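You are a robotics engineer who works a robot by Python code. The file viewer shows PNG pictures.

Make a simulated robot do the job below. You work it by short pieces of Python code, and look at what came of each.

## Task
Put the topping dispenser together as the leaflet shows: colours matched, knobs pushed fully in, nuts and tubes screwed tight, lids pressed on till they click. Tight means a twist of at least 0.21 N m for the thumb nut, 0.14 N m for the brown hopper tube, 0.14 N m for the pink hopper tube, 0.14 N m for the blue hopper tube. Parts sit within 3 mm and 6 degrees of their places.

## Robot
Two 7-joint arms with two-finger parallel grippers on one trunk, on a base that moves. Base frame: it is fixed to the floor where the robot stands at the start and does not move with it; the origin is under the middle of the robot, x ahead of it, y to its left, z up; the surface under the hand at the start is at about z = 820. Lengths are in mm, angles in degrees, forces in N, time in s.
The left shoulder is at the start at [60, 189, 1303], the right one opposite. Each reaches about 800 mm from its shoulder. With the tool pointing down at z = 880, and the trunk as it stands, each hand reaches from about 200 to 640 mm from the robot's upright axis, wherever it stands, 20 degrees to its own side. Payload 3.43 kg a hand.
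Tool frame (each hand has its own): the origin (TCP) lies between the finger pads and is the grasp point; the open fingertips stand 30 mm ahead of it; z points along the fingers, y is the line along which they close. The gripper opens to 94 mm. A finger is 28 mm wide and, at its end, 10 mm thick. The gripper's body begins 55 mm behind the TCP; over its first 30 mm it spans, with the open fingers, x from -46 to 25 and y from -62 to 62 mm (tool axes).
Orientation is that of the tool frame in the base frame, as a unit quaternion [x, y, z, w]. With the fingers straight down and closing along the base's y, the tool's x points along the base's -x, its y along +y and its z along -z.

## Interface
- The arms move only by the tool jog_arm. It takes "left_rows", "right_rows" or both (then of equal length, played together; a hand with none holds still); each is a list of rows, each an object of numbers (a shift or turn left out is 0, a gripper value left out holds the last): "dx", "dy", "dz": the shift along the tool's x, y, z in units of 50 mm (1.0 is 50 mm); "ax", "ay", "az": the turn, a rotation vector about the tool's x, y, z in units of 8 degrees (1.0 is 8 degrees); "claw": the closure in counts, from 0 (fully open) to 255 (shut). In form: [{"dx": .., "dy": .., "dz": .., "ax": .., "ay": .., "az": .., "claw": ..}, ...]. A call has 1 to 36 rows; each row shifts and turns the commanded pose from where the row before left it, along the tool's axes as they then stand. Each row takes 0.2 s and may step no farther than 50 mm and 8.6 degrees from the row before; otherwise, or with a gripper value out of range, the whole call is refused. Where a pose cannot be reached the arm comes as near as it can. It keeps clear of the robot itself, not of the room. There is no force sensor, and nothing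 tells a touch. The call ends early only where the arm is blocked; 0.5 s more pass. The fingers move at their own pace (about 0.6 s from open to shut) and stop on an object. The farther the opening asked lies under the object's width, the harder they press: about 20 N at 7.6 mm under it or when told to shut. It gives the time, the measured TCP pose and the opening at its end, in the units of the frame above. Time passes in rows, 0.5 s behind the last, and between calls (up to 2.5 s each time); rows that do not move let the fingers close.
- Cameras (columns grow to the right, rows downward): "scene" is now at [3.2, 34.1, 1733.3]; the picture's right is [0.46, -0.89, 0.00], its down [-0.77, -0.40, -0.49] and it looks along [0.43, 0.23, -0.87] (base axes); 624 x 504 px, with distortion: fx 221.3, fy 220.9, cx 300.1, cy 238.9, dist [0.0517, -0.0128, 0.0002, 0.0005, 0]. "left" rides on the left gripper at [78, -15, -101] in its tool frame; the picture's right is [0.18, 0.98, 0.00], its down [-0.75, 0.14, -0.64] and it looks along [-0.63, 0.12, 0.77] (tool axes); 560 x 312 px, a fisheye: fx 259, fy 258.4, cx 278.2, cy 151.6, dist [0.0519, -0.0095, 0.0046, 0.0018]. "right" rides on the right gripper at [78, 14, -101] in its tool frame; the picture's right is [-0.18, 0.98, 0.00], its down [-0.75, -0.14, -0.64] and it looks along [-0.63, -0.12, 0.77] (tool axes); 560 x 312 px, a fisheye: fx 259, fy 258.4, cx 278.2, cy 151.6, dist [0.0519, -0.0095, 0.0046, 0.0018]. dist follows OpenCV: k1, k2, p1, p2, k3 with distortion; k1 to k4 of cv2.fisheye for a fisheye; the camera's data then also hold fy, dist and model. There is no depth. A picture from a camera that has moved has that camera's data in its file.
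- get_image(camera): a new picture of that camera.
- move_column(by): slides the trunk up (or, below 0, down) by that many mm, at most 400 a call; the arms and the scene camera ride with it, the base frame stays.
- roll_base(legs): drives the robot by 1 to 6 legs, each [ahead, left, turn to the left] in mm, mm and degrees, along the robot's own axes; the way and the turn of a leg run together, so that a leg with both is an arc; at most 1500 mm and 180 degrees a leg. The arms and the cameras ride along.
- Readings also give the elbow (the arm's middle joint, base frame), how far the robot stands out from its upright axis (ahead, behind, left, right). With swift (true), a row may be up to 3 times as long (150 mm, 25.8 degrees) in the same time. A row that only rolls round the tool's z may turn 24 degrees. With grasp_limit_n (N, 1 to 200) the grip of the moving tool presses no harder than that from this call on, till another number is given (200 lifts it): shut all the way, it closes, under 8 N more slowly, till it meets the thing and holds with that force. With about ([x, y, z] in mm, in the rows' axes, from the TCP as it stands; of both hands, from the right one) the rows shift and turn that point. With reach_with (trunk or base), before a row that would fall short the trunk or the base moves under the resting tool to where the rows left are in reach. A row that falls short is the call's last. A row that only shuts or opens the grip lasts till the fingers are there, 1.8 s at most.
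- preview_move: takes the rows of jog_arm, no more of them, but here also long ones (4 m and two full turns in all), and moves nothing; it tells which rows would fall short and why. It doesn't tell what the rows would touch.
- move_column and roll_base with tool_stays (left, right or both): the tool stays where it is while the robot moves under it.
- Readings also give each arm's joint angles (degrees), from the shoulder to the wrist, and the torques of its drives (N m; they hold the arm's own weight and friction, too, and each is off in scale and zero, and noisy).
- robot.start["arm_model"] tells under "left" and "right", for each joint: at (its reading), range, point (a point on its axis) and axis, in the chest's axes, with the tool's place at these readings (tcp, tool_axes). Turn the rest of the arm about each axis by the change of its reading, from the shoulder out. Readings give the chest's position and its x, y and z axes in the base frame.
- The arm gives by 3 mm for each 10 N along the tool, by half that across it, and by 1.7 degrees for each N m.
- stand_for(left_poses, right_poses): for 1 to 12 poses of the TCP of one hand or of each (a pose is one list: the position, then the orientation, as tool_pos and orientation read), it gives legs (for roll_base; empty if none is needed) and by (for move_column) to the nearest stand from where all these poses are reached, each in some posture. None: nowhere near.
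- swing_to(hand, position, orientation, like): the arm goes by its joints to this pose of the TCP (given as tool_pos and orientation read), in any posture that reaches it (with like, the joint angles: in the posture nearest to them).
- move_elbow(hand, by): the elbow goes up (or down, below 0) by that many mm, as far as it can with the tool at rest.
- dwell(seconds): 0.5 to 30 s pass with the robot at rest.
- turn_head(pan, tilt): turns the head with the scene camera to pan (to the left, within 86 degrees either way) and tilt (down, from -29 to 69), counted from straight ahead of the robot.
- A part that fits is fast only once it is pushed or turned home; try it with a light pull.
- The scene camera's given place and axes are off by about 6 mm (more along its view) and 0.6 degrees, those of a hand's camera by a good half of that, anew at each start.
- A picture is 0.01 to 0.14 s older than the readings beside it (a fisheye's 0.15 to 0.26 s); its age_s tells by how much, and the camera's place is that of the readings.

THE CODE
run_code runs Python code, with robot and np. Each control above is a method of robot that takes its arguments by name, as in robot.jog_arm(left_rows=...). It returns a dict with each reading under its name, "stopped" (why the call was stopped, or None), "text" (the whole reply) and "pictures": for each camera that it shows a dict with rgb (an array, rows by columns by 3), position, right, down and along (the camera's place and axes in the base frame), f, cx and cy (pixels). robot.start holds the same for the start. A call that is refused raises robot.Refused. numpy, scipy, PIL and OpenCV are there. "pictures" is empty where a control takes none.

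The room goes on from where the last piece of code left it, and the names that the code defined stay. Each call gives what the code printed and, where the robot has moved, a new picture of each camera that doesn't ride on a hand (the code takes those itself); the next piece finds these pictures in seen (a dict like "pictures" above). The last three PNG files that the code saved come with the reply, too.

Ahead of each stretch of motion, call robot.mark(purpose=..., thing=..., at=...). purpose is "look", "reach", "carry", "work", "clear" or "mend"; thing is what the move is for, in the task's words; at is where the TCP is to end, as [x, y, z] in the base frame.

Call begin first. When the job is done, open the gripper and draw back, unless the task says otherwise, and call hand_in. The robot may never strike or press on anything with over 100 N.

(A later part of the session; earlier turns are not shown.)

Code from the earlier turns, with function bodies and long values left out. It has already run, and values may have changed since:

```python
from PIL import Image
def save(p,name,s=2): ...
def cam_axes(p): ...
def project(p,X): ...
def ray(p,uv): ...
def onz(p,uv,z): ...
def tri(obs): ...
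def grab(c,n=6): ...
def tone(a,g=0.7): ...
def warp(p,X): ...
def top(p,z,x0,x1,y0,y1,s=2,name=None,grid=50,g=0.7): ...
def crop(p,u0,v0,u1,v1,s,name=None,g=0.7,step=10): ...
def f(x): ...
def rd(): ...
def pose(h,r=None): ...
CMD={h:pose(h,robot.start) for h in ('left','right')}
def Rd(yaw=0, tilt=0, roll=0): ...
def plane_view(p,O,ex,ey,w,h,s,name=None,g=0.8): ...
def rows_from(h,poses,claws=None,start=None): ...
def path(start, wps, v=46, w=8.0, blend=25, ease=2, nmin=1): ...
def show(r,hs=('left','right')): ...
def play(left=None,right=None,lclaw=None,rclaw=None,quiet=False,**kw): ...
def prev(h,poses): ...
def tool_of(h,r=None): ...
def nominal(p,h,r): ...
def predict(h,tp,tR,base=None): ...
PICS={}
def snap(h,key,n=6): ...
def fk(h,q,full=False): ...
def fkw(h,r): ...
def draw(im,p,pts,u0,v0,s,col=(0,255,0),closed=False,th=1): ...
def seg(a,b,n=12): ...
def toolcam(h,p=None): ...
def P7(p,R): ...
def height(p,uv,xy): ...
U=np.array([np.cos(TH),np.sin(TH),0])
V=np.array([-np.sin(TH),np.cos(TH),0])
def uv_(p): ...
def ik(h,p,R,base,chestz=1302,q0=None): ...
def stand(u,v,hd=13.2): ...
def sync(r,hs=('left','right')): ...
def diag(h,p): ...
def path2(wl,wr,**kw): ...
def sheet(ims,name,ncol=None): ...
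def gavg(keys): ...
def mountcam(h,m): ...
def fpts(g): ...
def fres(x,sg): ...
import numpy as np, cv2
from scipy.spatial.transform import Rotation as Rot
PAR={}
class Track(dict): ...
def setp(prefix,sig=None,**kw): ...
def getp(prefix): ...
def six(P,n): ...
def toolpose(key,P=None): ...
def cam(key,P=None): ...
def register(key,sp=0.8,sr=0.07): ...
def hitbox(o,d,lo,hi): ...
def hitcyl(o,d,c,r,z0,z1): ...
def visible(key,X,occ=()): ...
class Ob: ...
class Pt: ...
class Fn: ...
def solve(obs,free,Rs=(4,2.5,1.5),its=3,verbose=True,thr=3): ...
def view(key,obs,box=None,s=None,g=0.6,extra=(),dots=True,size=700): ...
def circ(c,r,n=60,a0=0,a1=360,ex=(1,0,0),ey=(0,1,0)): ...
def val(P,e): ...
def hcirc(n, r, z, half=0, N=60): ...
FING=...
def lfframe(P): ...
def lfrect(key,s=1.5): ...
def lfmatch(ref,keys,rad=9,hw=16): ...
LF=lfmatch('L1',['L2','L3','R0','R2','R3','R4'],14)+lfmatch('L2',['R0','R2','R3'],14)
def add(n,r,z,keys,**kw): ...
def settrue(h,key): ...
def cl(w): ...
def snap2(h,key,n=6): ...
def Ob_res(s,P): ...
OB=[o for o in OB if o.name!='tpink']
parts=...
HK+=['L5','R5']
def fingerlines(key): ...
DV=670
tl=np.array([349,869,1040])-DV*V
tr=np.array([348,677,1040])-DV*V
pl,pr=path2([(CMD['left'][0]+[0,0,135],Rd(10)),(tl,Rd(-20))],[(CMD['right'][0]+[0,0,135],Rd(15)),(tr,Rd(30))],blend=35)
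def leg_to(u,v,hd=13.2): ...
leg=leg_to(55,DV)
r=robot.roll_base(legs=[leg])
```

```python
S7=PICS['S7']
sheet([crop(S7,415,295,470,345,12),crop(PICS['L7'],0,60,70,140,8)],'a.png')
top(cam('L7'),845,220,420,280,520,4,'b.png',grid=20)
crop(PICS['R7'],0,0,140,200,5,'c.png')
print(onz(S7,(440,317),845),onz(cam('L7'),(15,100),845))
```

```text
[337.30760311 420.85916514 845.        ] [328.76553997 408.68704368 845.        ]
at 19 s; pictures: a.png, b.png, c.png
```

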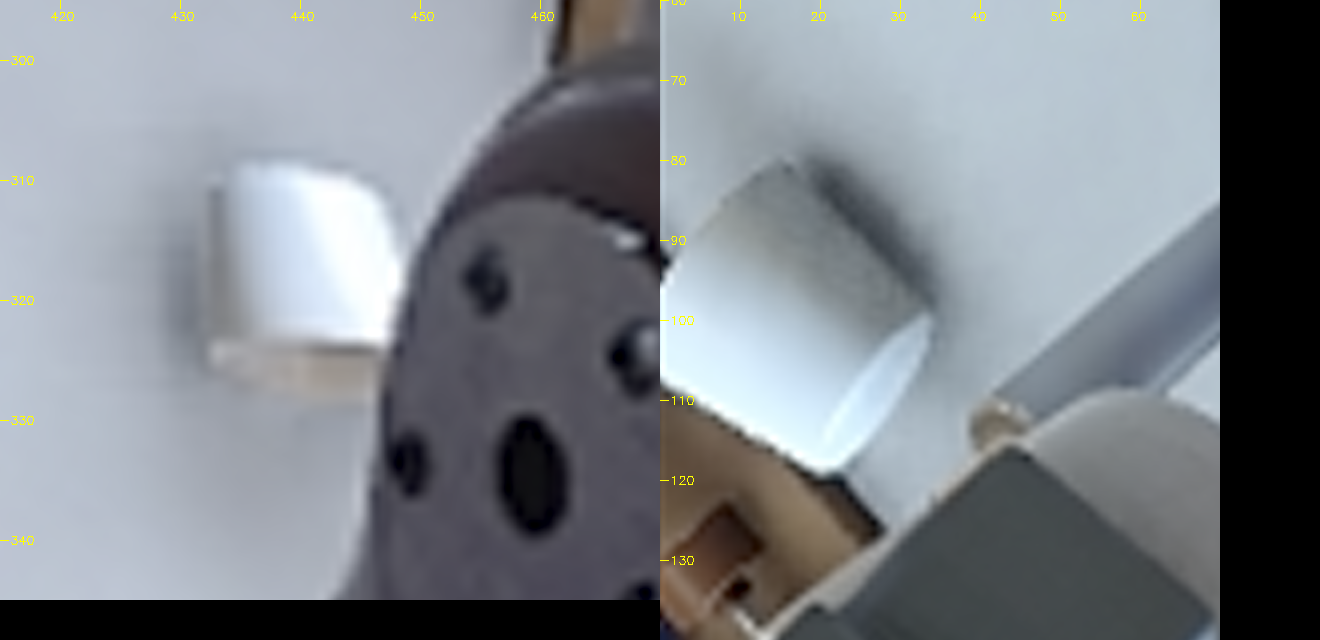

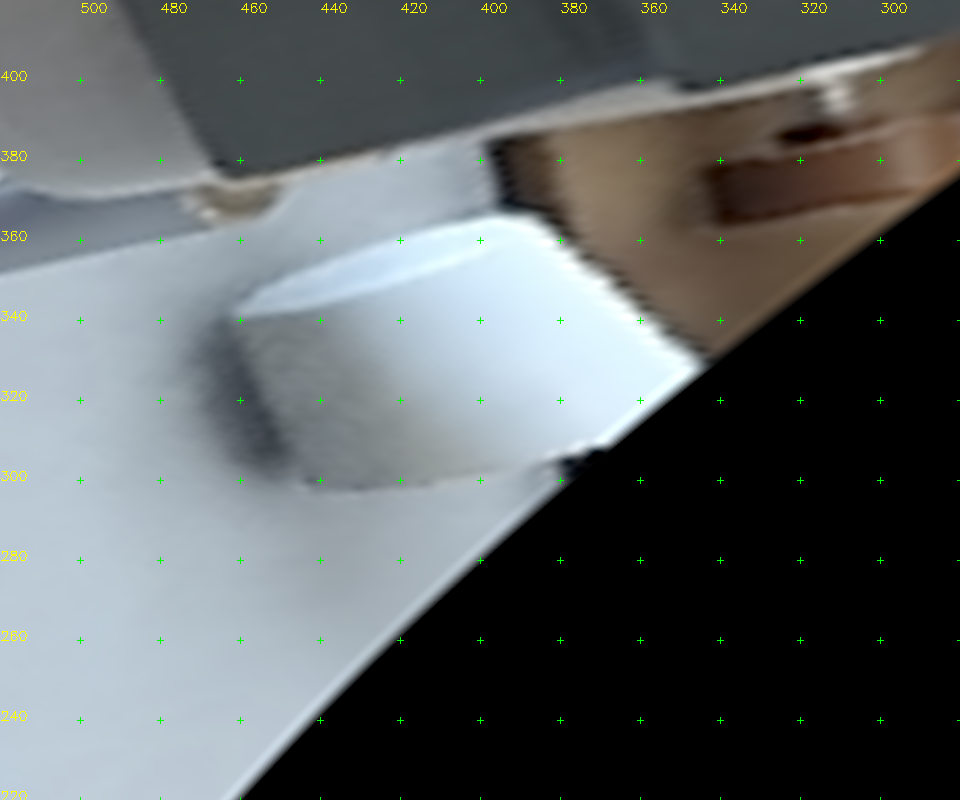

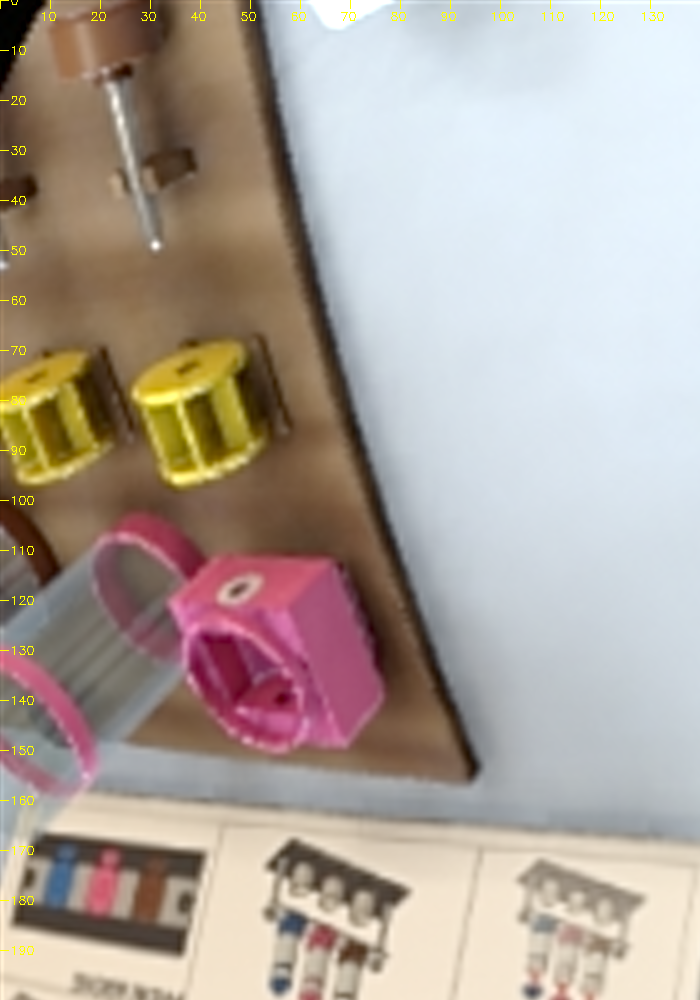

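```python
setp('D',x=(348,10),y=(773,10),yaw=(0,3))
setp('Dm',pitch=(96,3),ro=(31,2),ri=(26,2),zr=(835,5),zb=(830,5),py=(168,3),px=(0,0.3),rp=(8,1),zp=(940,5),rs=(3.5,1),zs=(958,5),hx=(65,3),hx2=(65,3),hy=(191,4))
def Dw(P,X):
    a=np.radians(P['D.yaw']); X=np.asarray(X,float); c,s=np.cos(a),np.sin(a)
    return np.stack([P['D.x']+c*X[...,0]-s*X[...,1],P['D.y']+s*X[...,0]+c*X[...,1],X[...,2]],-1)
def dcirc(x,y,r,z,half=0,N=60,arc=70):
    def f(P,o):
        c=Dw(P,[val(P,x),val(P,y),val(P,z)]); rr=val(P,r)
        if half==0: return circ(c,rr,N,0,360-360/N)
        a=np.degrees(np.arctan2(o[1]-c[1],o[0]-c[0]))+(0 if half>0 else 180); return circ(c,rr,N//2,a-arc,a+arc)
    return f
def dseg(a,b,N=30): return lambda P,o: Dw(P,seg([val(P,e) for e in a],[val(P,e) for e in b],N))
def mul(k,s): return lambda P:P[k]*s
def dside(x,y,r,z0,z1,side,N=20):
    def f(P,o):
        c=Dw(P,[val(P,x),val(P,y),0]); e=o[:2]-c[:2]; d=np.linalg.norm(e); a=np.arctan2(e[1],e[0])+side*np.arccos(val(P,r)/d)
        q=c[:2]+val(P,r)*np.array([np.cos(a),np.sin(a)]); return seg([*q,val(P,z0)],[*q,val(P,z1)],N)
    return f
COL={'blue':(-0.3,0.4,1),'pink':(1,0.4,0.7),'brown':(1,0.4,-0.1)}; SG={'blue':-1,'pink':0,'brown':1}
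def postocc(): return [(Dw(PAR,[0,s*168,0])[:2],10,830,960) for s in(-1,1)]
def base_obs(k,rings=('blue','pink','brown'),posts=(-1,1),pins=True,occ=()):
    out=[]; oc=list(occ)+postocc()
    for c in rings:
        out.append(Ob(k,dcirc(0,mul('Dm.pitch',SG[c]),'Dm.ro','Dm.zr',-1),'ring',occ=oc,pol=COL[c]))
        out.append(Ob(k,dcirc(0,mul('Dm.pitch',SG[c]),'Dm.ri','Dm.zr',1),'ringi',occ=oc,pol=-np.array(COL[c])))
        out.append(Ob(k,dcirc(0,mul('Dm.pitch',SG[c]),'Dm.ro','Dm.zb',1),'ring',occ=oc,pol=COL[c]))
    out.append(Ob(k,dseg(('Dm.hx',mul('Dm.hy',-.97),'Dm.zb'),('Dm.hx',mul('Dm.hy',.97),'Dm.zb'),60),'back',occ=oc,pol=(-1,-1,-1)))
    for s in posts:
        if pins: out.append(Ob(k,dcirc('Dm.px',mul('Dm.py',s),'Dm.rp','Dm.zp',1,N=40,arc=80),'post',occ=occ))
        for sd in(-1,1): out.append(Ob(k,dside('Dm.px',mul('Dm.py',s),'Dm.rp',860,930,sd),'postside',occ=occ))
    return out
def heldocc(k,r=30,z0=-68,z1=-10):
    tp,_=toolpose(k); return [(tp[:2],r,tp[2]+z0,tp[2]+z1)]
DOB=base_obs('L0')+base_obs('L7',occ=heldocc('R7',45,-68,60))+base_obs('R7',occ=heldocc('R7',27))
solve([o for o in DOB if o.name.startswith('ring')],['D'],Rs=(6,4))
solve(DOB,['D','Dm','L7','R7'],Rs=(4,3,2,1.5))
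pin=lambda s:[circ(Dw(PAR,[0,s*PAR['Dm.py'],PAR['Dm.zs']]),PAR['Dm.rs'])]
sheet([view('L7',DOB,box=(20,0,400,130),s=4.2,extra=pin(1)+pin(-1)),view('R7',DOB,box=(160,0,540,170),s=4.2,extra=pin(1)+pin(-1))],'a.png',1)
```

```text
D x=347.18(0.06) y=770.27(0.07) yaw=-0.31(0.04)
D x=345.89(0.27) y=769.03(0.53) yaw=-0.49(0.04)
Dm pitch=95.39(0.19) ro=28.64(0.10) ri=24.20(0.10) zr=838.21(0.60) zb=835.69(0.63) py=165.16(0.32) px=-0.26(0.14) rp=9.07(0.08) zp=946.04(0.54) rs=3.50(1.00) zs=958.00(5.00) hx=61.76(0.19) hx2=65.00(3.00) hy=191.02(4.00)
L7 x=1.18(0.29) y=0.36(0.69) z=1.35(0.44) a=0.02(0.06) b=-0.05(0.06) c=-0.00(0.05)
R7 x=1.25(0.29) y=0.30(0.42) z=1.00(0.45) a=0.00(0.06) b=0.02(0.06) c=0.08(0.05)
at 19 s; pictures: a.png
```

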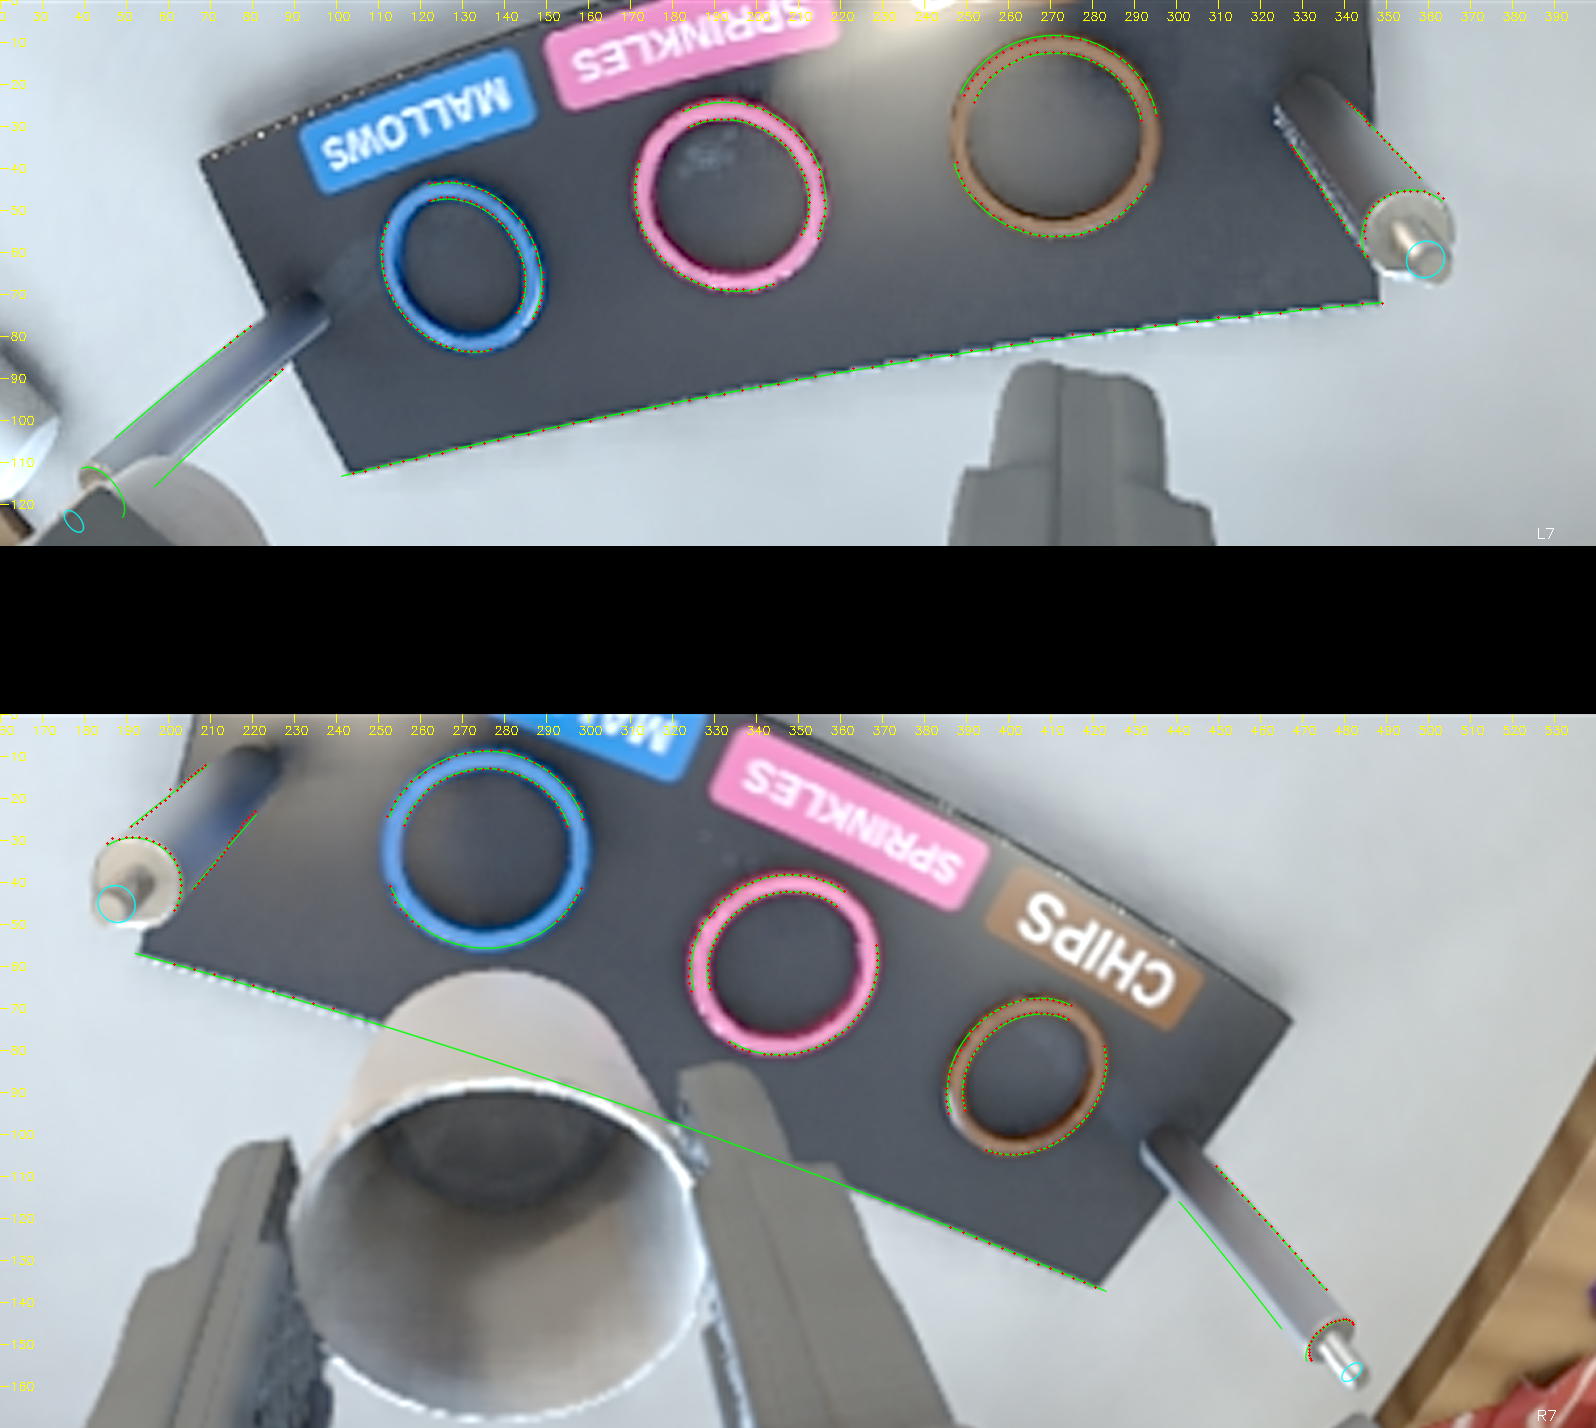

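```python
setp('cup',rb=(22,2),zb=(828,5))
for n,ks in (('cupA',['L4','L0']),('cupB',['R4','R3','L4','L0']),('cupC',['R0','R6']),('cupA2',['L5']),('cupB2',['R5'])):
    add(n,'cup.rb','cup.zb',ks,half=1,pol=(1,1,1))
def keepfront(X,o,uv): return np.abs(np.arange(len(X))-len(X)/2)<len(X)*0.36
for o in OB[-10:]: o.sel=keepfront
solve(OB[-10:],['cup.rb','cup.zb'],Rs=(7,4,2))
add('cupC','cup.r','cup.z',['R6'],pol=(1,1,1),occ=heldocc('R6'));OB[-1].bias='bias.cup'
add('lblue','lid.r','lid.z',['R6','L6'],half=-1,pol=(-1,0,1));add('lpink','lid.r','lid.z',['R6'],half=-1,pol=(1,0,1))
add('lblue','lid.rk','lid.zk',['R6','L6'],half=1,pol=(1,1,1),R=2)
add('tblue','tube.r','tube.z',['L6'],pol=(1,1,1),R=2);OB[-1].bias='bias.tube'
add('tbrown','tube.r','tube.z',['L6'],pol=(1,1,1),R=2,half=-1);OB[-1].bias='bias.tube'
HK+=['L6','R6','L7','R7']
PAR['Dm.zs']=961.5
DOB+= [Ob(k,dcirc('Dm.px',mul('Dm.py',s),'Dm.rs','Dm.zs',0,N=24),'pin',R=1.5) for k,s in (('L7',1),('R7',-1))]
solve(OB+LF+FING+DOB,parts+HK+['mleft','mright','g','lf','D','Dm'],Rs=(3,2,1.5));
# held cup in tool frame
def tcirc(key,n,r,z,half=0,N=60):
    def f(P,o):
        tp,tR=toolpose(key,P); c=np.array([P[n+'.x'],P[n+'.y'],P[n+'.z']]); Q=Rot.from_rotvec(np.radians([P[n+'.a'],P[n+'.b'],0]))
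        c=tp+tR.apply(c+Q.apply([0,0,val(P,z)])); M=(tR*Q).as_matrix(); ex,ey=-M[:,0],M[:,1]
        if half==0: return circ(c,val(P,r),N,0,360-360/N,ex,ey)
        a=np.degrees(np.arctan2((o-c)@ey,(o-c)@ex))+(0 if half>0 else 180); return circ(c,val(P,r),N//2,a-55,a+55,ex,ey)
    return f
def heldcup(key,n,z=12):
    setp(n,x=(0,5),y=(0,2),z=(z,8),a=(0,3),b=(0,5))
    o=[Ob(key,tcirc(key,n,'cup.r',0),pol=(1,1,1)),Ob(key,tcirc(key,n,'cup.rb',lambda P:P['cup.z']-P['cup.zb'],1),pol=(1,1,1))]; o[0].bias='bias.cup'
    solve(o,[n],Rs=(5,3,2)); return o
HB=heldcup('R7','hB')
sheet([view('R7',HB,size=500),view('R4',[o for o in OB if o.name=='cupB'],size=500),view('L4',[o for o in OB if o.name=='cupB'],size=500)],'a.png')
```

```text
cup.rb =23.85(0.13)
cup.zb =836.96(0.43)
cup r=27.46(0.12) z=880.10(0.86) rb=23.29(0.17) zb=834.12(1.00)
cupA x=436.59(0.58) y=74.57(0.32)
cupB x=585.89(0.67) y=-86.26(0.46)
cupC x=694.38(0.83) y=87.86(0.38)
cupA2 x=437.21(0.68) y=76.54(0.43)
cupB2 x=585.10(0.69) y=-85.07(0.50)
lid r=29.60(0.22) z=842.02(0.95) rk=9.62(0.22) zk=856.31(0.94)
lblue x=500.40(0.61) y=-6.19(0.35)
lpink x=664.48(0.79) y=-58.16(0.47)
lbrown x=613.16(0.72) y=28.69(0.40)
nut r=13.80(0.23) z=846.74(0.94) rh=3.44(0.17)
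nut1 x=606.15(0.72) y=103.43(0.37)
nut2 x=676.49(0.92) y=191.66(0.64)
tube r=28.85(0.22) z=940.30(0.81)
tblue x=513.87(0.59) y=104.27(0.30)
tbrown x=602.01(0.68) y=187.24(0.36)
bias cup=0.70(0.08) tube=0.74(0.18)
L0 x=0.03(0.49) y=-0.01(0.62) z=-0.10(0.51) a=-0.08(0.05) b=-0.01(0.06) c=0.03(0.05)
L1 x=-0.28(0.50) y=0.52(0.56) z=0.29(0.50) a=-0.00(0.05) b=-0.01(0.06) c=0.01(0.05)
L2 x=-0.26(0.48) y=0.54(0.57) z=-0.92(0.48) a=0.00(0.05) b=0.02(0.07) c=0.04(0.06)
L3 x=-0.82(0.48) y=-0.51(0.56) z=-0.06(0.48) a=0.02(0.05) b=0.02(0.07) c=-0.02(0.06)
L4 x=-0.98(0.34) y=-1.12(0.34) z=0.02(0.36) a=-0.01(0.06) b=-0.01(0.06) c=0.03(0.06)
R0 x=0.23(0.34) y=-0.23(0.36) z=0.24(0.42) a=0.01(0.05) b=-0.05(0.05) c=-0.11(0.05)
R2 x=1.49(0.35) y=0.58(0.37) z=-0.56(0.42) a=-0.01(0.05) b=0.01(0.05) c=-0.00(0.05)
R3 x=0.67(0.31) y=-0.14(0.35) z=1.65(0.36) a=0.02(0.05) b=-0.03(0.05) c=0.01(0.05)
R4 x=0.86(0.39) y=0.12(0.46) z=-1.62(0.41) a=0.01(0.06) b=0.04(0.06) c=-0.03(0.05)
L5 x=-0.62(0.51) y=-0.21(0.40) z=0.10(0.39) a=0.07(0.07) b=-0.13(0.07) c=-0.01(0.07)
R5 x=-0.32(0.42) y=0.53(0.50) z=-0.55(0.39) a=0.02(0.07) b=0.08(0.06) c=-0.01(0.07)
L6 x=-0.90(0.37) y=-0.02(0.45) z=0.37(0.41) a=-0.03(0.06) b=0.03(0.06) c=-0.00(0.06)
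R6 x=-0.38(0.40) y=-0.39(0.41) z=-0.62(0.53) a=-0.03(0.07) b=0.02(0.07) c=0.02(0.06)
L7 x=0.40(0.54) y=0.29(0.71) z=0.40(0.56) a=0.05(0.06) b=-0.02(0.06) c=0.01(0.05)
R7 x=0.89(0.49) y=0.08(0.52) z=0.43(0.54) a=-0.02(0.06) b=0.02(0.06) c=0.08(0.06)
mleft x=-2.18(0.49) y=3.49(0.19) z=2.45(0.75) a=-0.03(0.05) b=0.03(0.07) c=0.03(0.06)
mright x=2.34(0.51) y=-0.89(0.21) z=-1.71(0.77) a=-0.27(0.05) b=-0.04(0.07) c=-0.18(0.06)
g gap=47.67(0.30) w=13.85(0.13) z1=4.11(0.52) bx=25.21(0.43) bz=-63.95(0.65) a=38.75(0.39) b=21.27(0.22) g1=47.33(0.32) zt=29.99(0.48) c=0.03(0.09)
lf d=-0.64(2.00) yaw=16.09(0.23) t=29.74(0.25)
D x=345.26(0.72) y=768.83(0.56) yaw=-0.44(0.06)
Dm pitch=95.51(0.22) ro=28.69(0.11) ri=24.21(0.10) zr=836.83(1.05) zb=834.42(1.06) py=165.38(0.39) px=-0.25(0.15) rp=9.06(0.08) zp=944.96(0.97) rs=3.73(0.10) zs=960.47(1.01) hx=61.77(0.21) hx2=65.00(3.00) hy=191.04(4.00)
hB x=-0.96(0.12) y=-0.56(0.09) z=11.29(0.20) a=-0.44(0.23) b=0.71(0.14)
at 19 s; pictures: a.png
```

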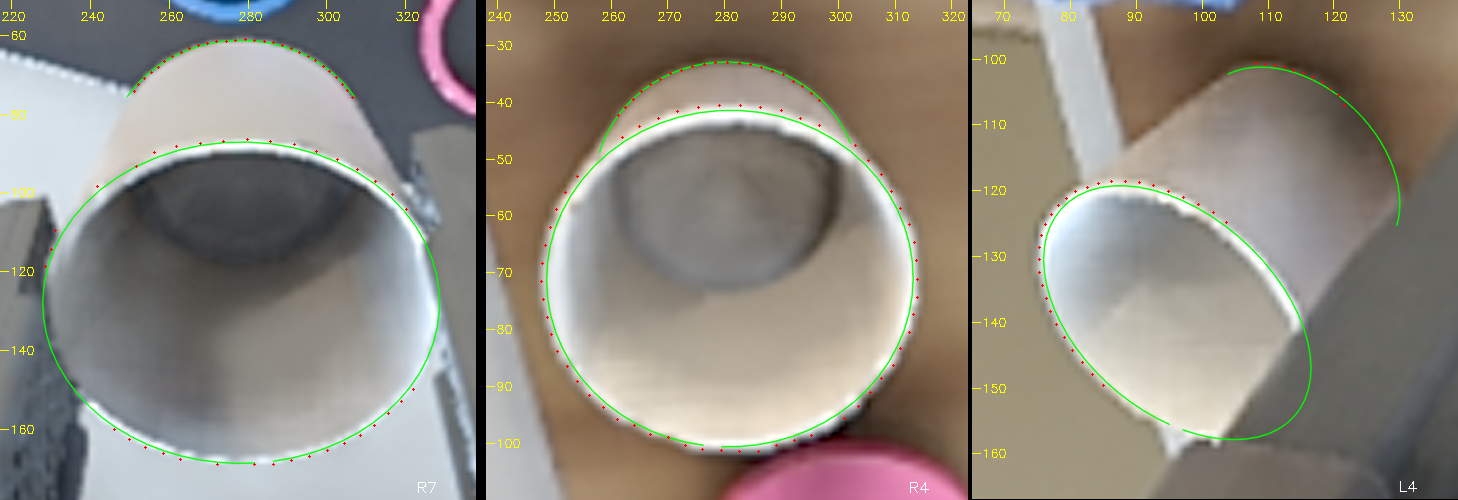

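```python
def heldpt(n,z=0,loc=(0,0)):
    Q=Rot.from_rotvec(np.radians([PAR[n+'.a'],PAR[n+'.b'],0])); return np.array([PAR[n+'.x'],PAR[n+'.y'],PAR[n+'.z']])+Q.apply([loc[0],loc[1],z])
settrue('right','R7');settrue('left','L7')
foot=heldpt('hB',46.0); ring=Dw(PAR,[0,-PAR['Dm.pitch'],PAR['Dm.zb']]); Rr=Rd(30)
seat=ring-Rr.apply(foot); print(foot,ring,seat)
robot.mark(purpose='carry',thing='cup',at=list(map(float,seat)))
r=play(right=path(CMD['right'],[(seat+[0,0,12],Rr)],v=40),grasp_limit_n=200)
snap2('right','R8');snap2('left','L8')
O8=base_obs('R8',posts=(-1,1),occ=heldocc('R8',28,-58,-10))
solve(O8,['R8'],Rs=(4,3,2))
HB=heldcup('R8','hB')
tp,tR=toolpose('R8'); print('foot-ring',tp+tR.apply(heldpt('hB',46))-ring, 'true-cmd',tp-CMD['right'][0])
sheet([view('R8',O8+HB,box=(130,0,560,200),s=3.5),view('L8',[],box=(0,0,430,140),s=3.5)],'a.png',1)
```

```text
settrue right [1.21 0.58 0.37] [-0.03 -0.08  0.02]
settrue left [ 0.83 -0.28  0.55] [-0.   -0.02 -0.  ]
[-0.38847119 -0.21130236 57.28410418] [344.52982577 673.32762527 834.42368458] [344.08774867 673.31638288 891.70778875]
t 21.2 stopped None base [-101.4, 664.1, 13.3] chest [-98.0, 666.8, 1254.8]
right [344.4 673.7 902.4] err [ 0.3  0.4 -1.3] rot [ 0.03 -0.11  0.13] w 52.6 q [-14.4, 46.4, 32.4, 85.9, 0.0, 15.1, -2.4] tq [-2.13, -9.93, -8.1, -3.89, 0.2, 0.26, 0.0]
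R8 tool-cmd [ 0.3  0.4 -1.3] camtcp-cmd [ 0.  -0.7 -0.6] fk-cmd [-2.8 -1.   0.5]
L8 tool-cmd [-1.5 -1.8 -0.9] camtcp-cmd [ 0.9 -1.8 -0.3] fk-cmd [-2.7 -1.9  1.2]
R8 x=0.12(0.10) y=0.73(0.07) z=0.36(0.10) a=-0.10(0.04) b=-0.09(0.05) c=0.10(0.04)
hB x=-0.75(0.12) y=-0.59(0.09) z=11.04(0.20) a=-0.46(0.22) b=0.80(0.14)
foot-ring [ 0.3044898   0.36431707 11.65676731] true-cmd [ 0.29806182  0.58388038 -0.5928001 ]
at 21 s; pictures: scene, a.png
```

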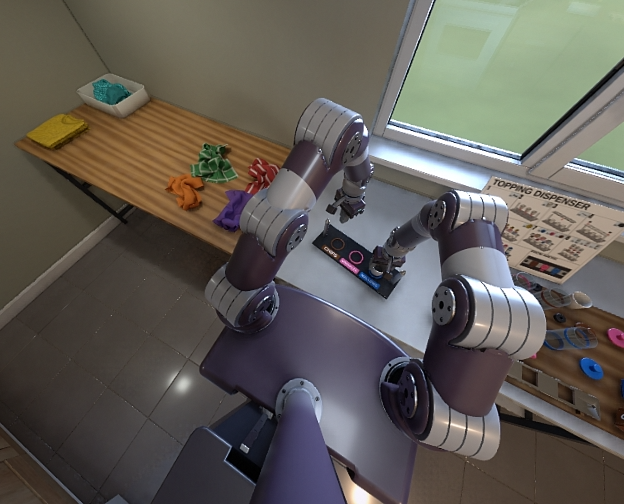

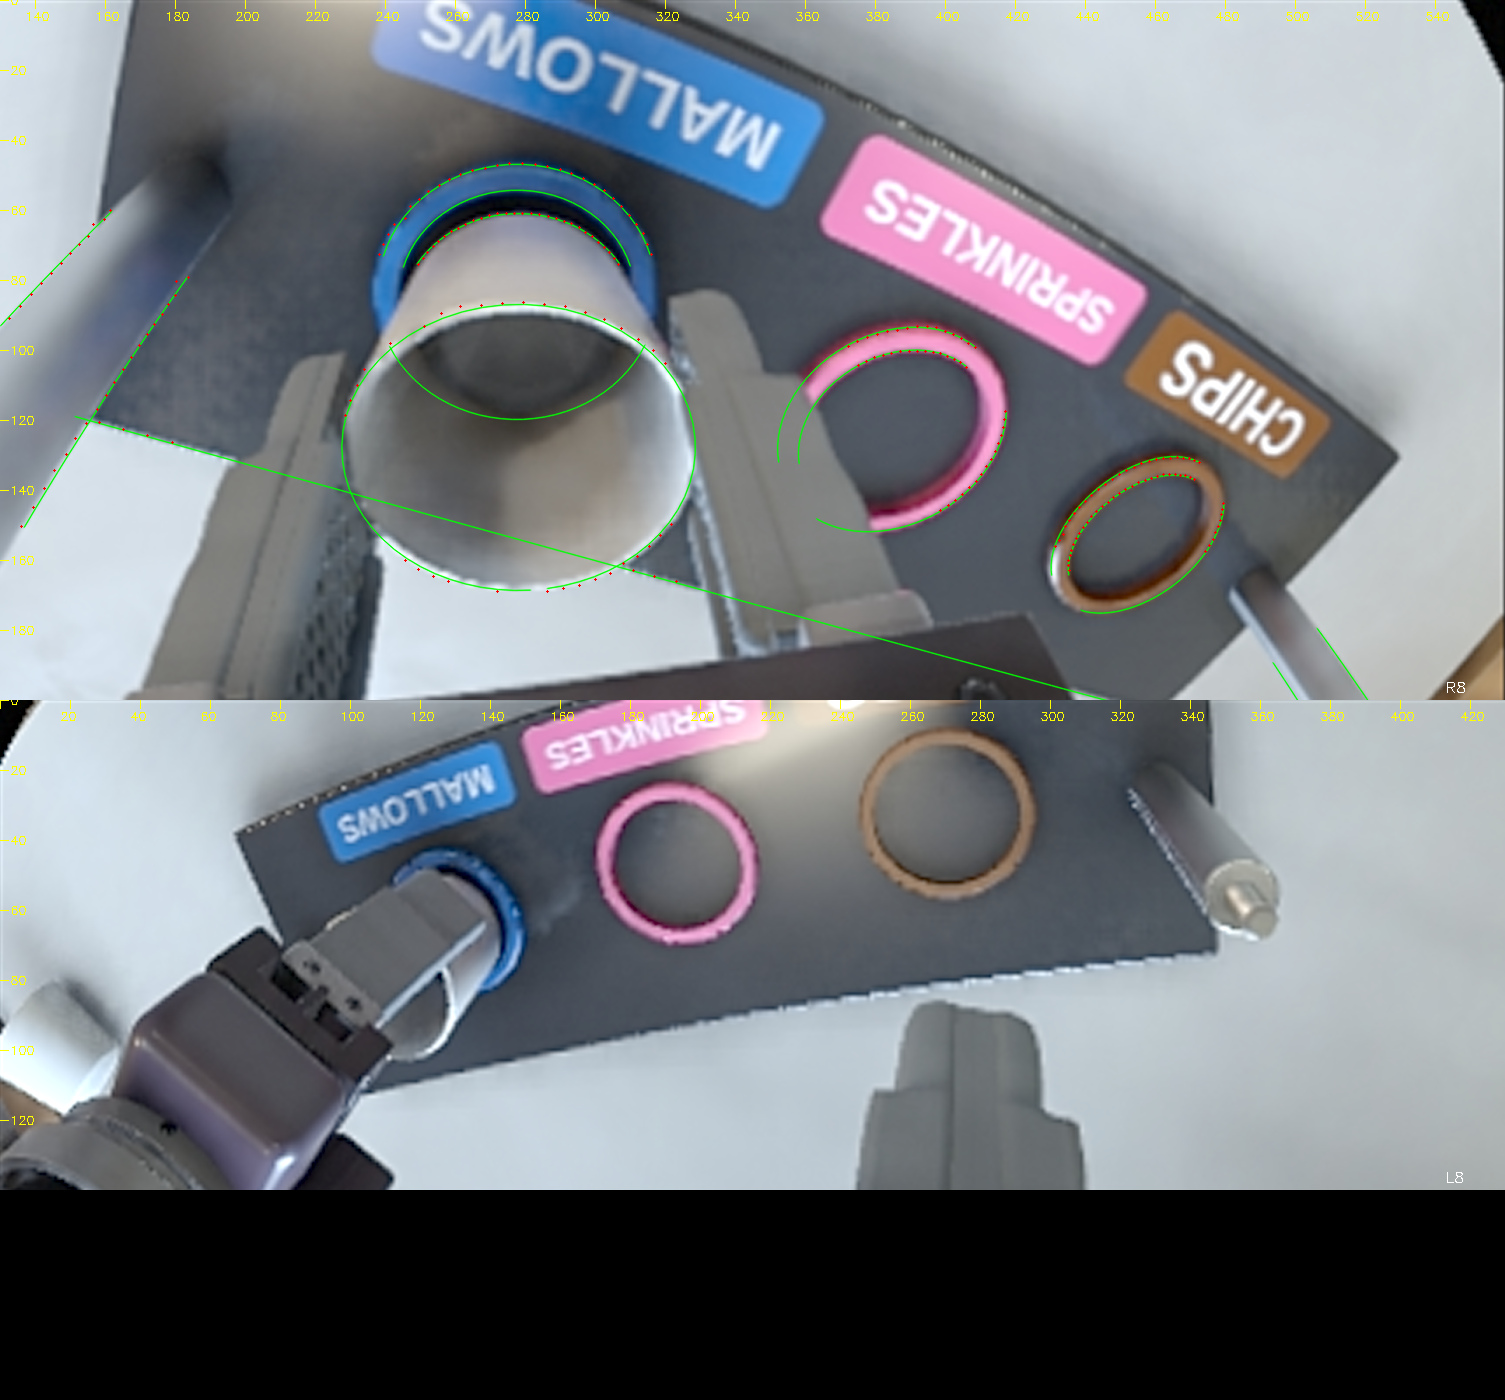

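```python
d=ring-(tp+tR.apply(heldpt('hB',46)))+[0,0,-0.3]
tgt=CMD['right'][0]+d
ps=path(CMD['right'],[(tgt,Rr)],v=8,ease=1)
r=play(right=ps)
snap2('right','R9'); O9=base_obs('R9',occ=heldocc('R9',28,-58,-10)); solve(O9,['R9'],Rs=(3,2)); HB=heldcup('R9','hB2')
tp,tR=toolpose('R9'); print('foot-ring',tp+tR.apply(heldpt('hB2',46))-ring, 'true-cmd',tp-CMD['right'][0])
robot.mark(purpose='clear',thing='cup',at=list(map(float,tgt)))
r=play(right=[CMD['right']],rclaw=cl(76))
# fallen cup
setp('fc',x=(312,30),y=(425,30),yaw=(17,30),zt=(822,2))
def fcframe(P):
    a=np.radians(P['fc.yaw']); t=np.arctan((P['cup.r']-P['cup.rb'])/46); ax=np.array([np.cos(a)*np.cos(t),np.sin(a)*np.cos(t),-np.sin(t)]); ey=np.array([-np.sin(a),np.cos(a),0]); ez=np.cross(ax,ey)
    return np.array([P['fc.x'],P['fc.y'],P['fc.zt']+P['cup.r']*np.cos(t)]),ax,ey,ez
def fcrim(P,o=None): c,ax,ey,ez=fcframe(P); return circ(c,P['cup.r'],60,0,354,ey,ez)
def fcbot(P,o=None): c,ax,ey,ez=fcframe(P); return circ(c+46*ax,P['cup.rb'],60,0,354,ey,ez)
def fcpt(s,r,an): return lambda P:(lambda c,ax,ey,ez:c+s*ax+P[r]*(np.cos(np.radians(P[an]))*ey+np.sin(np.radians(P[an]))*ez))(*fcframe(P))
pts=[('L7',46,'cup.rb',(33.8,100),-50),('L7',46,'cup.rb',(20.5,119),120),('L7',46,'cup.rb',(25,107),30),('L7',0,'cup.r',(16,80),-40),('L7',0,'cup.r',(4,90),30)]
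FO=[]
for i,(k,s,r_,uv,an) in enumerate(pts):
    setp('fca',**{'a%d'%i:(an,40)}); FO.append(Pt(k,fcpt(s,r_,'fca.a%d'%i),uv,1.))
solve(FO,['fc','fca'],Rs=(8,4),its=6)
sheet([view('L7',[],box=(0,65,60,130),extra=[fcrim(PAR),fcbot(PAR)]),view('S7',[],box=(415,295,470,345),extra=[fcrim(PAR),fcbot(PAR)])],'a.png')
```

```text
t 21.9 stopped None base [-101.4, 664.1, 13.3] chest [-99.2, 665.5, 1254.4]
right [343.8 673.3 893.9] err [0.  0.3 2.1] rot [ 0.09 -0.33  0.02] w 52.6 q [-14.3, 48.0, 32.5, 84.7, 0.2, 14.3, -2.7] tq [-2.48, -6.59, -5.51, -2.13, 0.29, 0.37, 0.07]
R9 tool-cmd [0.  0.3 2.1] camtcp-cmd [ 1.4 -0.7  2.3] fk-cmd [-1.7 -1.5  3.5]
R9 x=0.32(0.09) y=0.68(0.07) z=0.87(0.14) a=-0.11(0.04) b=-0.08(0.06) c=0.14(0.04)
hB2 x=-0.76(0.12) y=-0.63(0.09) z=11.14(0.20) a=-0.56(0.22) b=0.63(0.14)
foot-ring [1.03449083 0.0530867  3.27043402] true-cmd [1.00708574 0.49324906 3.07743702]
t 22.8 stopped None base [-101.4, 664.1, 13.3] chest [-97.9, 666.7, 1254.0]
right [343.6 672.9 890.7] err [-0.2 -0.1 -1.1] rot [ 0.03 -0.11 -0.09] w 75.6 q [-14.3, 48.5, 32.6, 84.4, 0.3, 14.2, -2.8] tq [-2.75, -9.75, -7.22, -3.1, 0.31, 0.12, 0.04]
fc x=311.50(1.46) y=405.84(4.00) yaw=24.91(3.27) zt=822.46(1.96)
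fca a0=-73.14(24.83) a1=154.27(9.99) a2=29.35(5.68) a3=-39.93(14.31) a4=33.30(4.72)
at 23 s; pictures: scene, a.png
```

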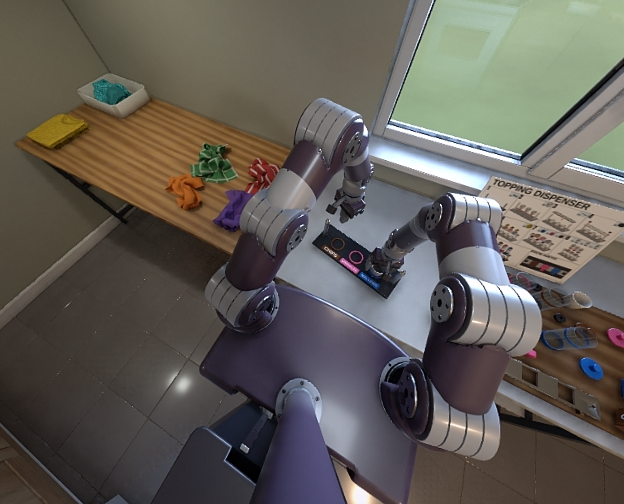

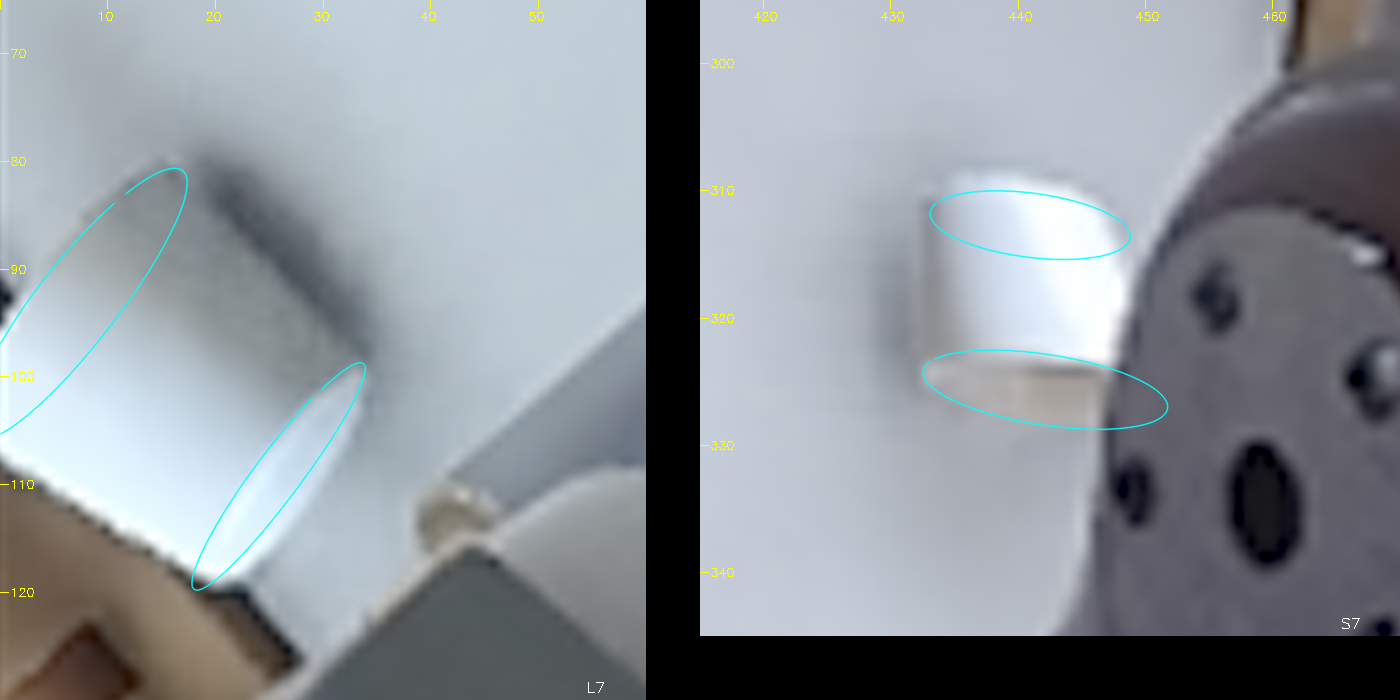

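```python
snap2('right','R10');snap2('left','L10')
O10=base_obs('R10',occ=heldocc('R10',28,-58,-8)); solve(O10,['R10'],Rs=(3,2)); HB=heldcup('R10','hB3',9)
tp,tR=toolpose('R10'); print('foot-ring',tp+tR.apply(heldpt('hB3',46))-ring, 'rim',tp+tR.apply(heldpt('hB3',0)),'true-cmd',tp-CMD['right'][0])
sheet([view('R9',[],box=(220,40,340,180),s=6),view('R10',HB,box=(220,40,340,180),s=6)],'a.png')
view_=view('L10',[],box=(95,35,160,115),s=10); Image.fromarray(view_).save('b.png')
```

```text
R10 tool-cmd [-0.2 -0.1 -1.1] camtcp-cmd [ 0.1 -0.5 -0.7] fk-cmd [-1.8 -0.8 -0.5]
L10 tool-cmd [-1.4 -0.6  0. ] camtcp-cmd [ 0.8 -1.8 -0.2] fk-cmd [-2.7 -1.9  0.5]
R10 x=0.51(0.09) y=0.53(0.07) z=0.22(0.09) a=-0.09(0.04) b=-0.15(0.05) c=0.15(0.04)
hB3 x=-1.64(0.10) y=-0.83(0.06) z=7.19(0.15) a=-0.63(0.19) b=0.93(0.13)
foot-ring [ 8.52441040e-01 -2.96484679e-03  3.47953968e+00] rim [346.0986834  673.30909616 883.89764245] true-cmd [ 0.4551906   0.26033208 -0.67087022]
at 23 s; pictures: a.png, b.png
```

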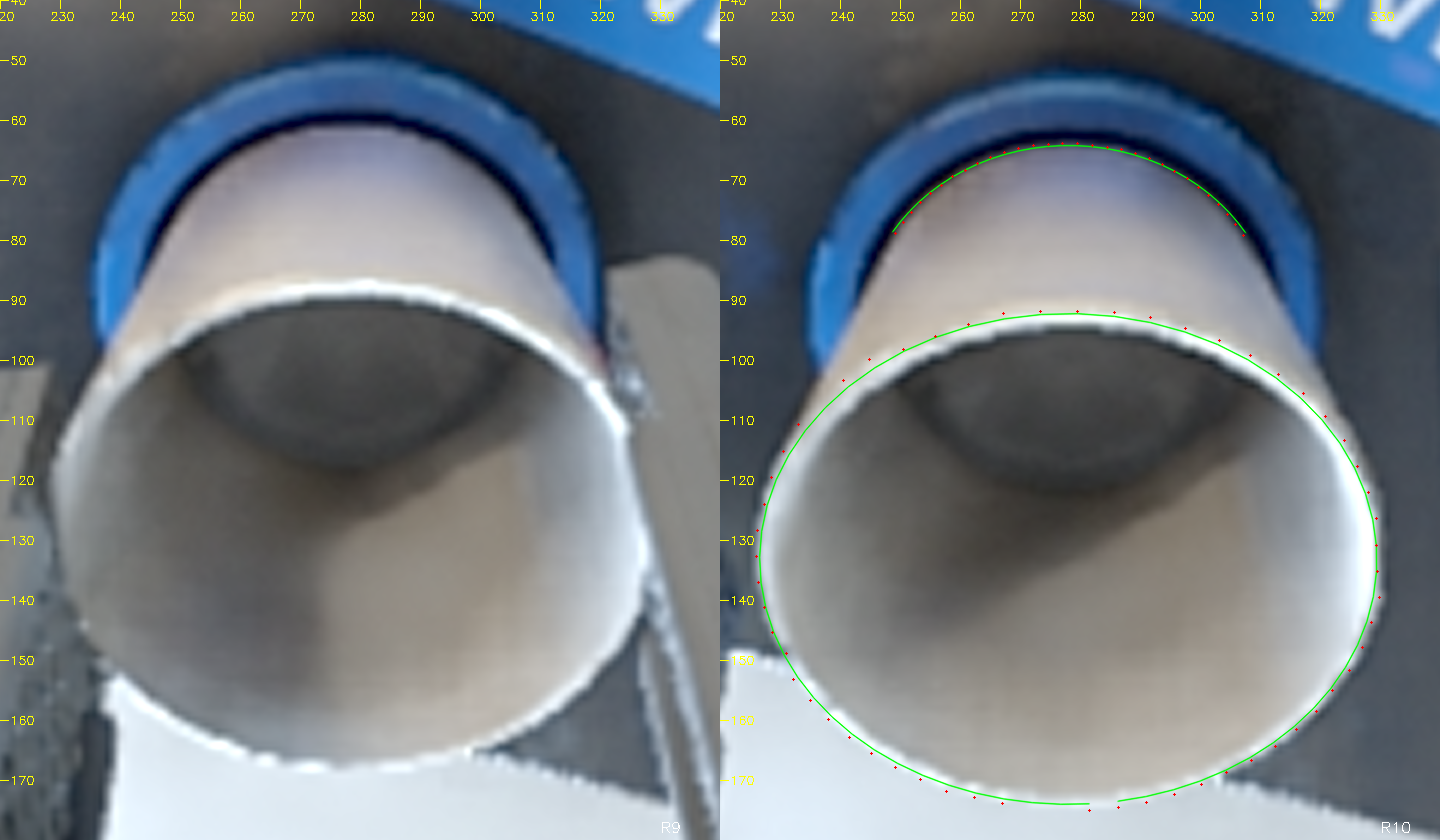

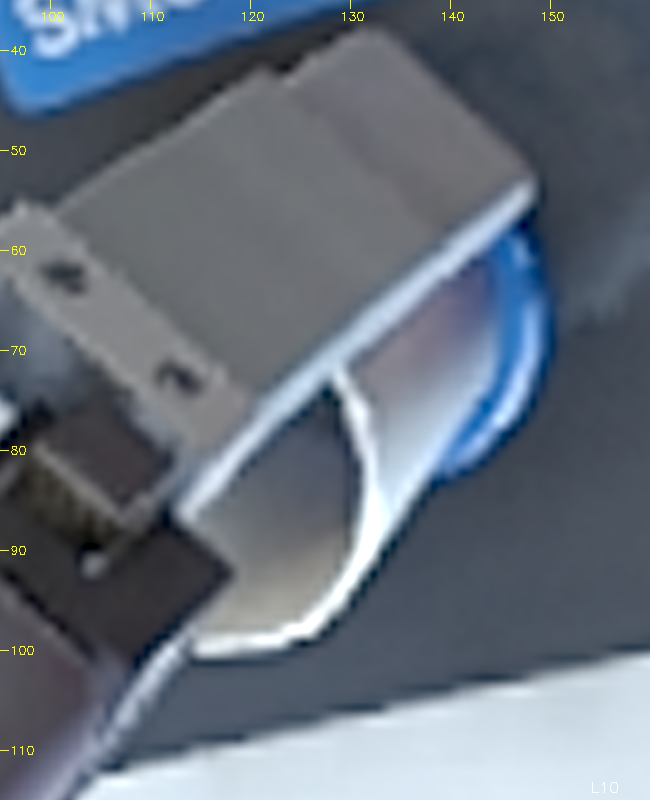

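```python
B=stand(55,671); 
g=np.array([325,414,848.])
for tilt in (45,40):
    Rg=Rd(23,tilt); z=Rg.apply([0,0,1])
    for back in (85,15):
        for q0 in ([60,10,60,130,-60,-60,0],[60,10,60,130,60,50,0]):
            print(tilt,back,ik('right',g-back*z,Rg,B,1254,q0))
for phi in (-30,0,20,45):
    Rp=Rd(phi,45)*Rot.from_euler('z',180,degrees=True); z=Rp.apply([0,0,1])
    for nm,y in (('brown',95.5),('pink',0)):
        print(phi,nm,[ik('right',Dw(PAR,[0,y,870])-15*z,Rp,B,1254,[-30,30,30,90,0,-20,s])for s in(-150,150)])
```

```text
45 85 (array([ 63.,  37.,  61.,  97., -60., -51., -19.]), 0.0)
45 85 (array([  63.,   14.,   94.,   69.,   99.,   43., -171.]), 14.4)
45 15 (array([ 51.,  51.,  57.,  87., -50., -53., -16.]), 0.0)
45 15 (array([  52.,   30.,   94.,   52.,  111.,   43., -171.]), 12.0)
40 85 (array([ 58.,  33.,  60.,  99., -56., -46., -17.]), 0.0)
40 85 (array([  58.,    9.,   94.,   73.,  104.,   38., -171.]), 7.9)
40 15 (array([ 48.,  48.,  56.,  89., -47., -48., -15.]), 0.0)
40 15 (array([  49.,   27.,   94.,   55.,  114.,   37., -171.]), 7.3)
-30 brown [(array([ -51.,   86.,  -12.,   96.,   82.,  -43., -171.]), 70.9), (array([-52.,  84.,   9.,  53., 122., -57., 138.]), 0.0)]
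-30 pink [(array([ -46.,   83.,  -12.,  106.,   79.,  -45., -171.]), 36.0), (array([-46.,  69.,  21.,  75., 104., -47., 159.]), 0.0)]
0 brown [(array([ -48.,   84.,  -12.,  104.,   52.,  -44., -171.]), 38.4), (array([-50.,  69.,  21.,  73.,  80., -40., 157.]), 0.0)]
0 pink [(array([ -42.,   82.,  -12.,  116.,   48.,  -49., -171.]), 7.9), (array([-42.,  49.,  55.,  70.,  62., -41., 171.]), 0.0)]
20 brown [(array([ -43.,   83.,  -12.,  109.,   29.,  -46., -171.]), 24.5), (array([-45.,  61.,  33.,  76.,  45., -38., 170.]), 0.0)]
20 pink [(array([ -35.,   83.,  -12.,  122.,   22.,  -57., -171.]), 6.4), (array([-35.,  33.,  84.,  52.,  35., -36., 171.]), 0.0)]
45 brown [(array([ -33.,   38.,   94.,   19.,   -8.,  -16., -171.]), 10.6), (array([-35.,  38.,  94.,  19.,  12., -16., 171.]), 3.2)]
45 pink [(array([ -21.,   28.,   94.,   44.,  -19.,  -31., -171.]), 7.1), (array([-23.,  83., -12., 124.,  -5., -60., 171.]), 19.5)]
at 23 s; pictures: none, as the robot has not moved
```

```python
Rg=Rd(23,45); zg=Rg.apply([0,0,1]); pre=g-90*zg+[0,0,10]
settrue('right','R10')
p0=CMD['right'][0]
pl,pr=path2([([330,1040,1060],Rd(-25))],[(p0+[0,0,120],Rd(30)),([300,500,1005],Rd(25,25)),(pre,Rg)],blend=30)
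r=robot.preview_move(left_rows=rows_from('left',pl),right_rows=rows_from('right',pr)); print(len(pr),r['text'])
```

```text
settrue right [ 0.46  0.26 -0.67] [-0.06 -0.23  0.09]
12 right hand would fall short: row 11 (row 11: joint 3, 7 at its end (1 is at the shoulder); short by 30.0 mm and 4.0 degrees; another posture of the arm reaches the last pose; with reach_with the robot looks for a place from which the rows are in reach)
at 23 s; pictures: scene
```

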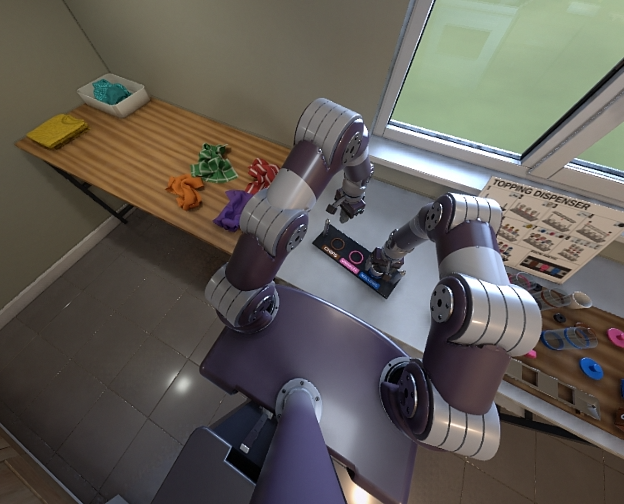

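```python
def cur_stand():
    r=rd(); C=np.array(r['chest axes']); return (r['chest position'][0],r['chest position'][1],np.degrees(np.arctan2(C[0,1],C[0,0]))),r['chest position'][2]
def track(h,poses,base=None,cz=None,q=None,every=1):
    b,z=cur_stand(); base=base or b; cz=cz or z; q=np.array(q if q is not None else rd()[h+'_joint angles'],float)
    for i,(p,R) in enumerate(poses):
        q,e=ik(h,p,R,base,cz,q)
        if i%every==0 or i==len(poses)-1: print(i,np.round(p),q,e)
    return q
pl,pr=path2([([330,1040,1060],Rd(-25))],[(p0+[0,0,55],Rd(29)),(p0+[-10,-5,125],Rd(27.5,30)),([300,500,1005],Rd(23,42)),(pre,Rg)],blend=25)
track('right',pr)
r=robot.preview_move(left_rows=rows_from('left',pl),right_rows=rows_from('right',pr)); print(len(pr),r['text'])
```

```text
0 [344. 673. 906.] [-14.  46.  32.  86.  -1.  16.  -2.] 0.0
1 [344. 673. 935.] [-14.  42.  31.  89.  -0.  18.  -1.] 0.0
2 [342. 672. 960.] [-14.  35.  33.  95.   0.  11.  -1.] 0.0
3 [340. 671. 979.] [-14.  29.  34. 103.  -3.  -1.   2.] 0.0
4 [337. 670. 997.] [-14.  23.  37. 109.   0. -12.  -0.] 0.0
5 [ 334.  663. 1013.] [-14.  19.  41. 114.  -1. -23.   0.] 0.0
6 [ 326.  626. 1013.] [ -7.  16.  45. 119.  -6. -32.  -0.] 0.0
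7 [ 317.  581. 1010.] [  3.  15.  49. 122. -13. -41.  -2.] 0.0
8 [ 308.  537. 1007.] [ 16.  15.  52. 123. -23. -48.  -6.] 0.0
9 [298. 495. 999.] [ 31.  17.  55. 122. -33. -53. -11.] 0.0
10 [288. 459. 974.] [ 43.  23.  57. 117. -42. -54. -16.] 0.0
11 [277. 424. 948.] [ 55.  30.  57. 110. -51. -54. -20.] 0.0
12 [270. 401. 930.] [ 61.  35.  56. 106. -57. -52. -21.] 0.0
13 [266. 389. 922.] [ 64.  38.  55. 104. -60. -52. -21.] 0.0
14 every row is in reach
at 23 s; pictures: scene
```

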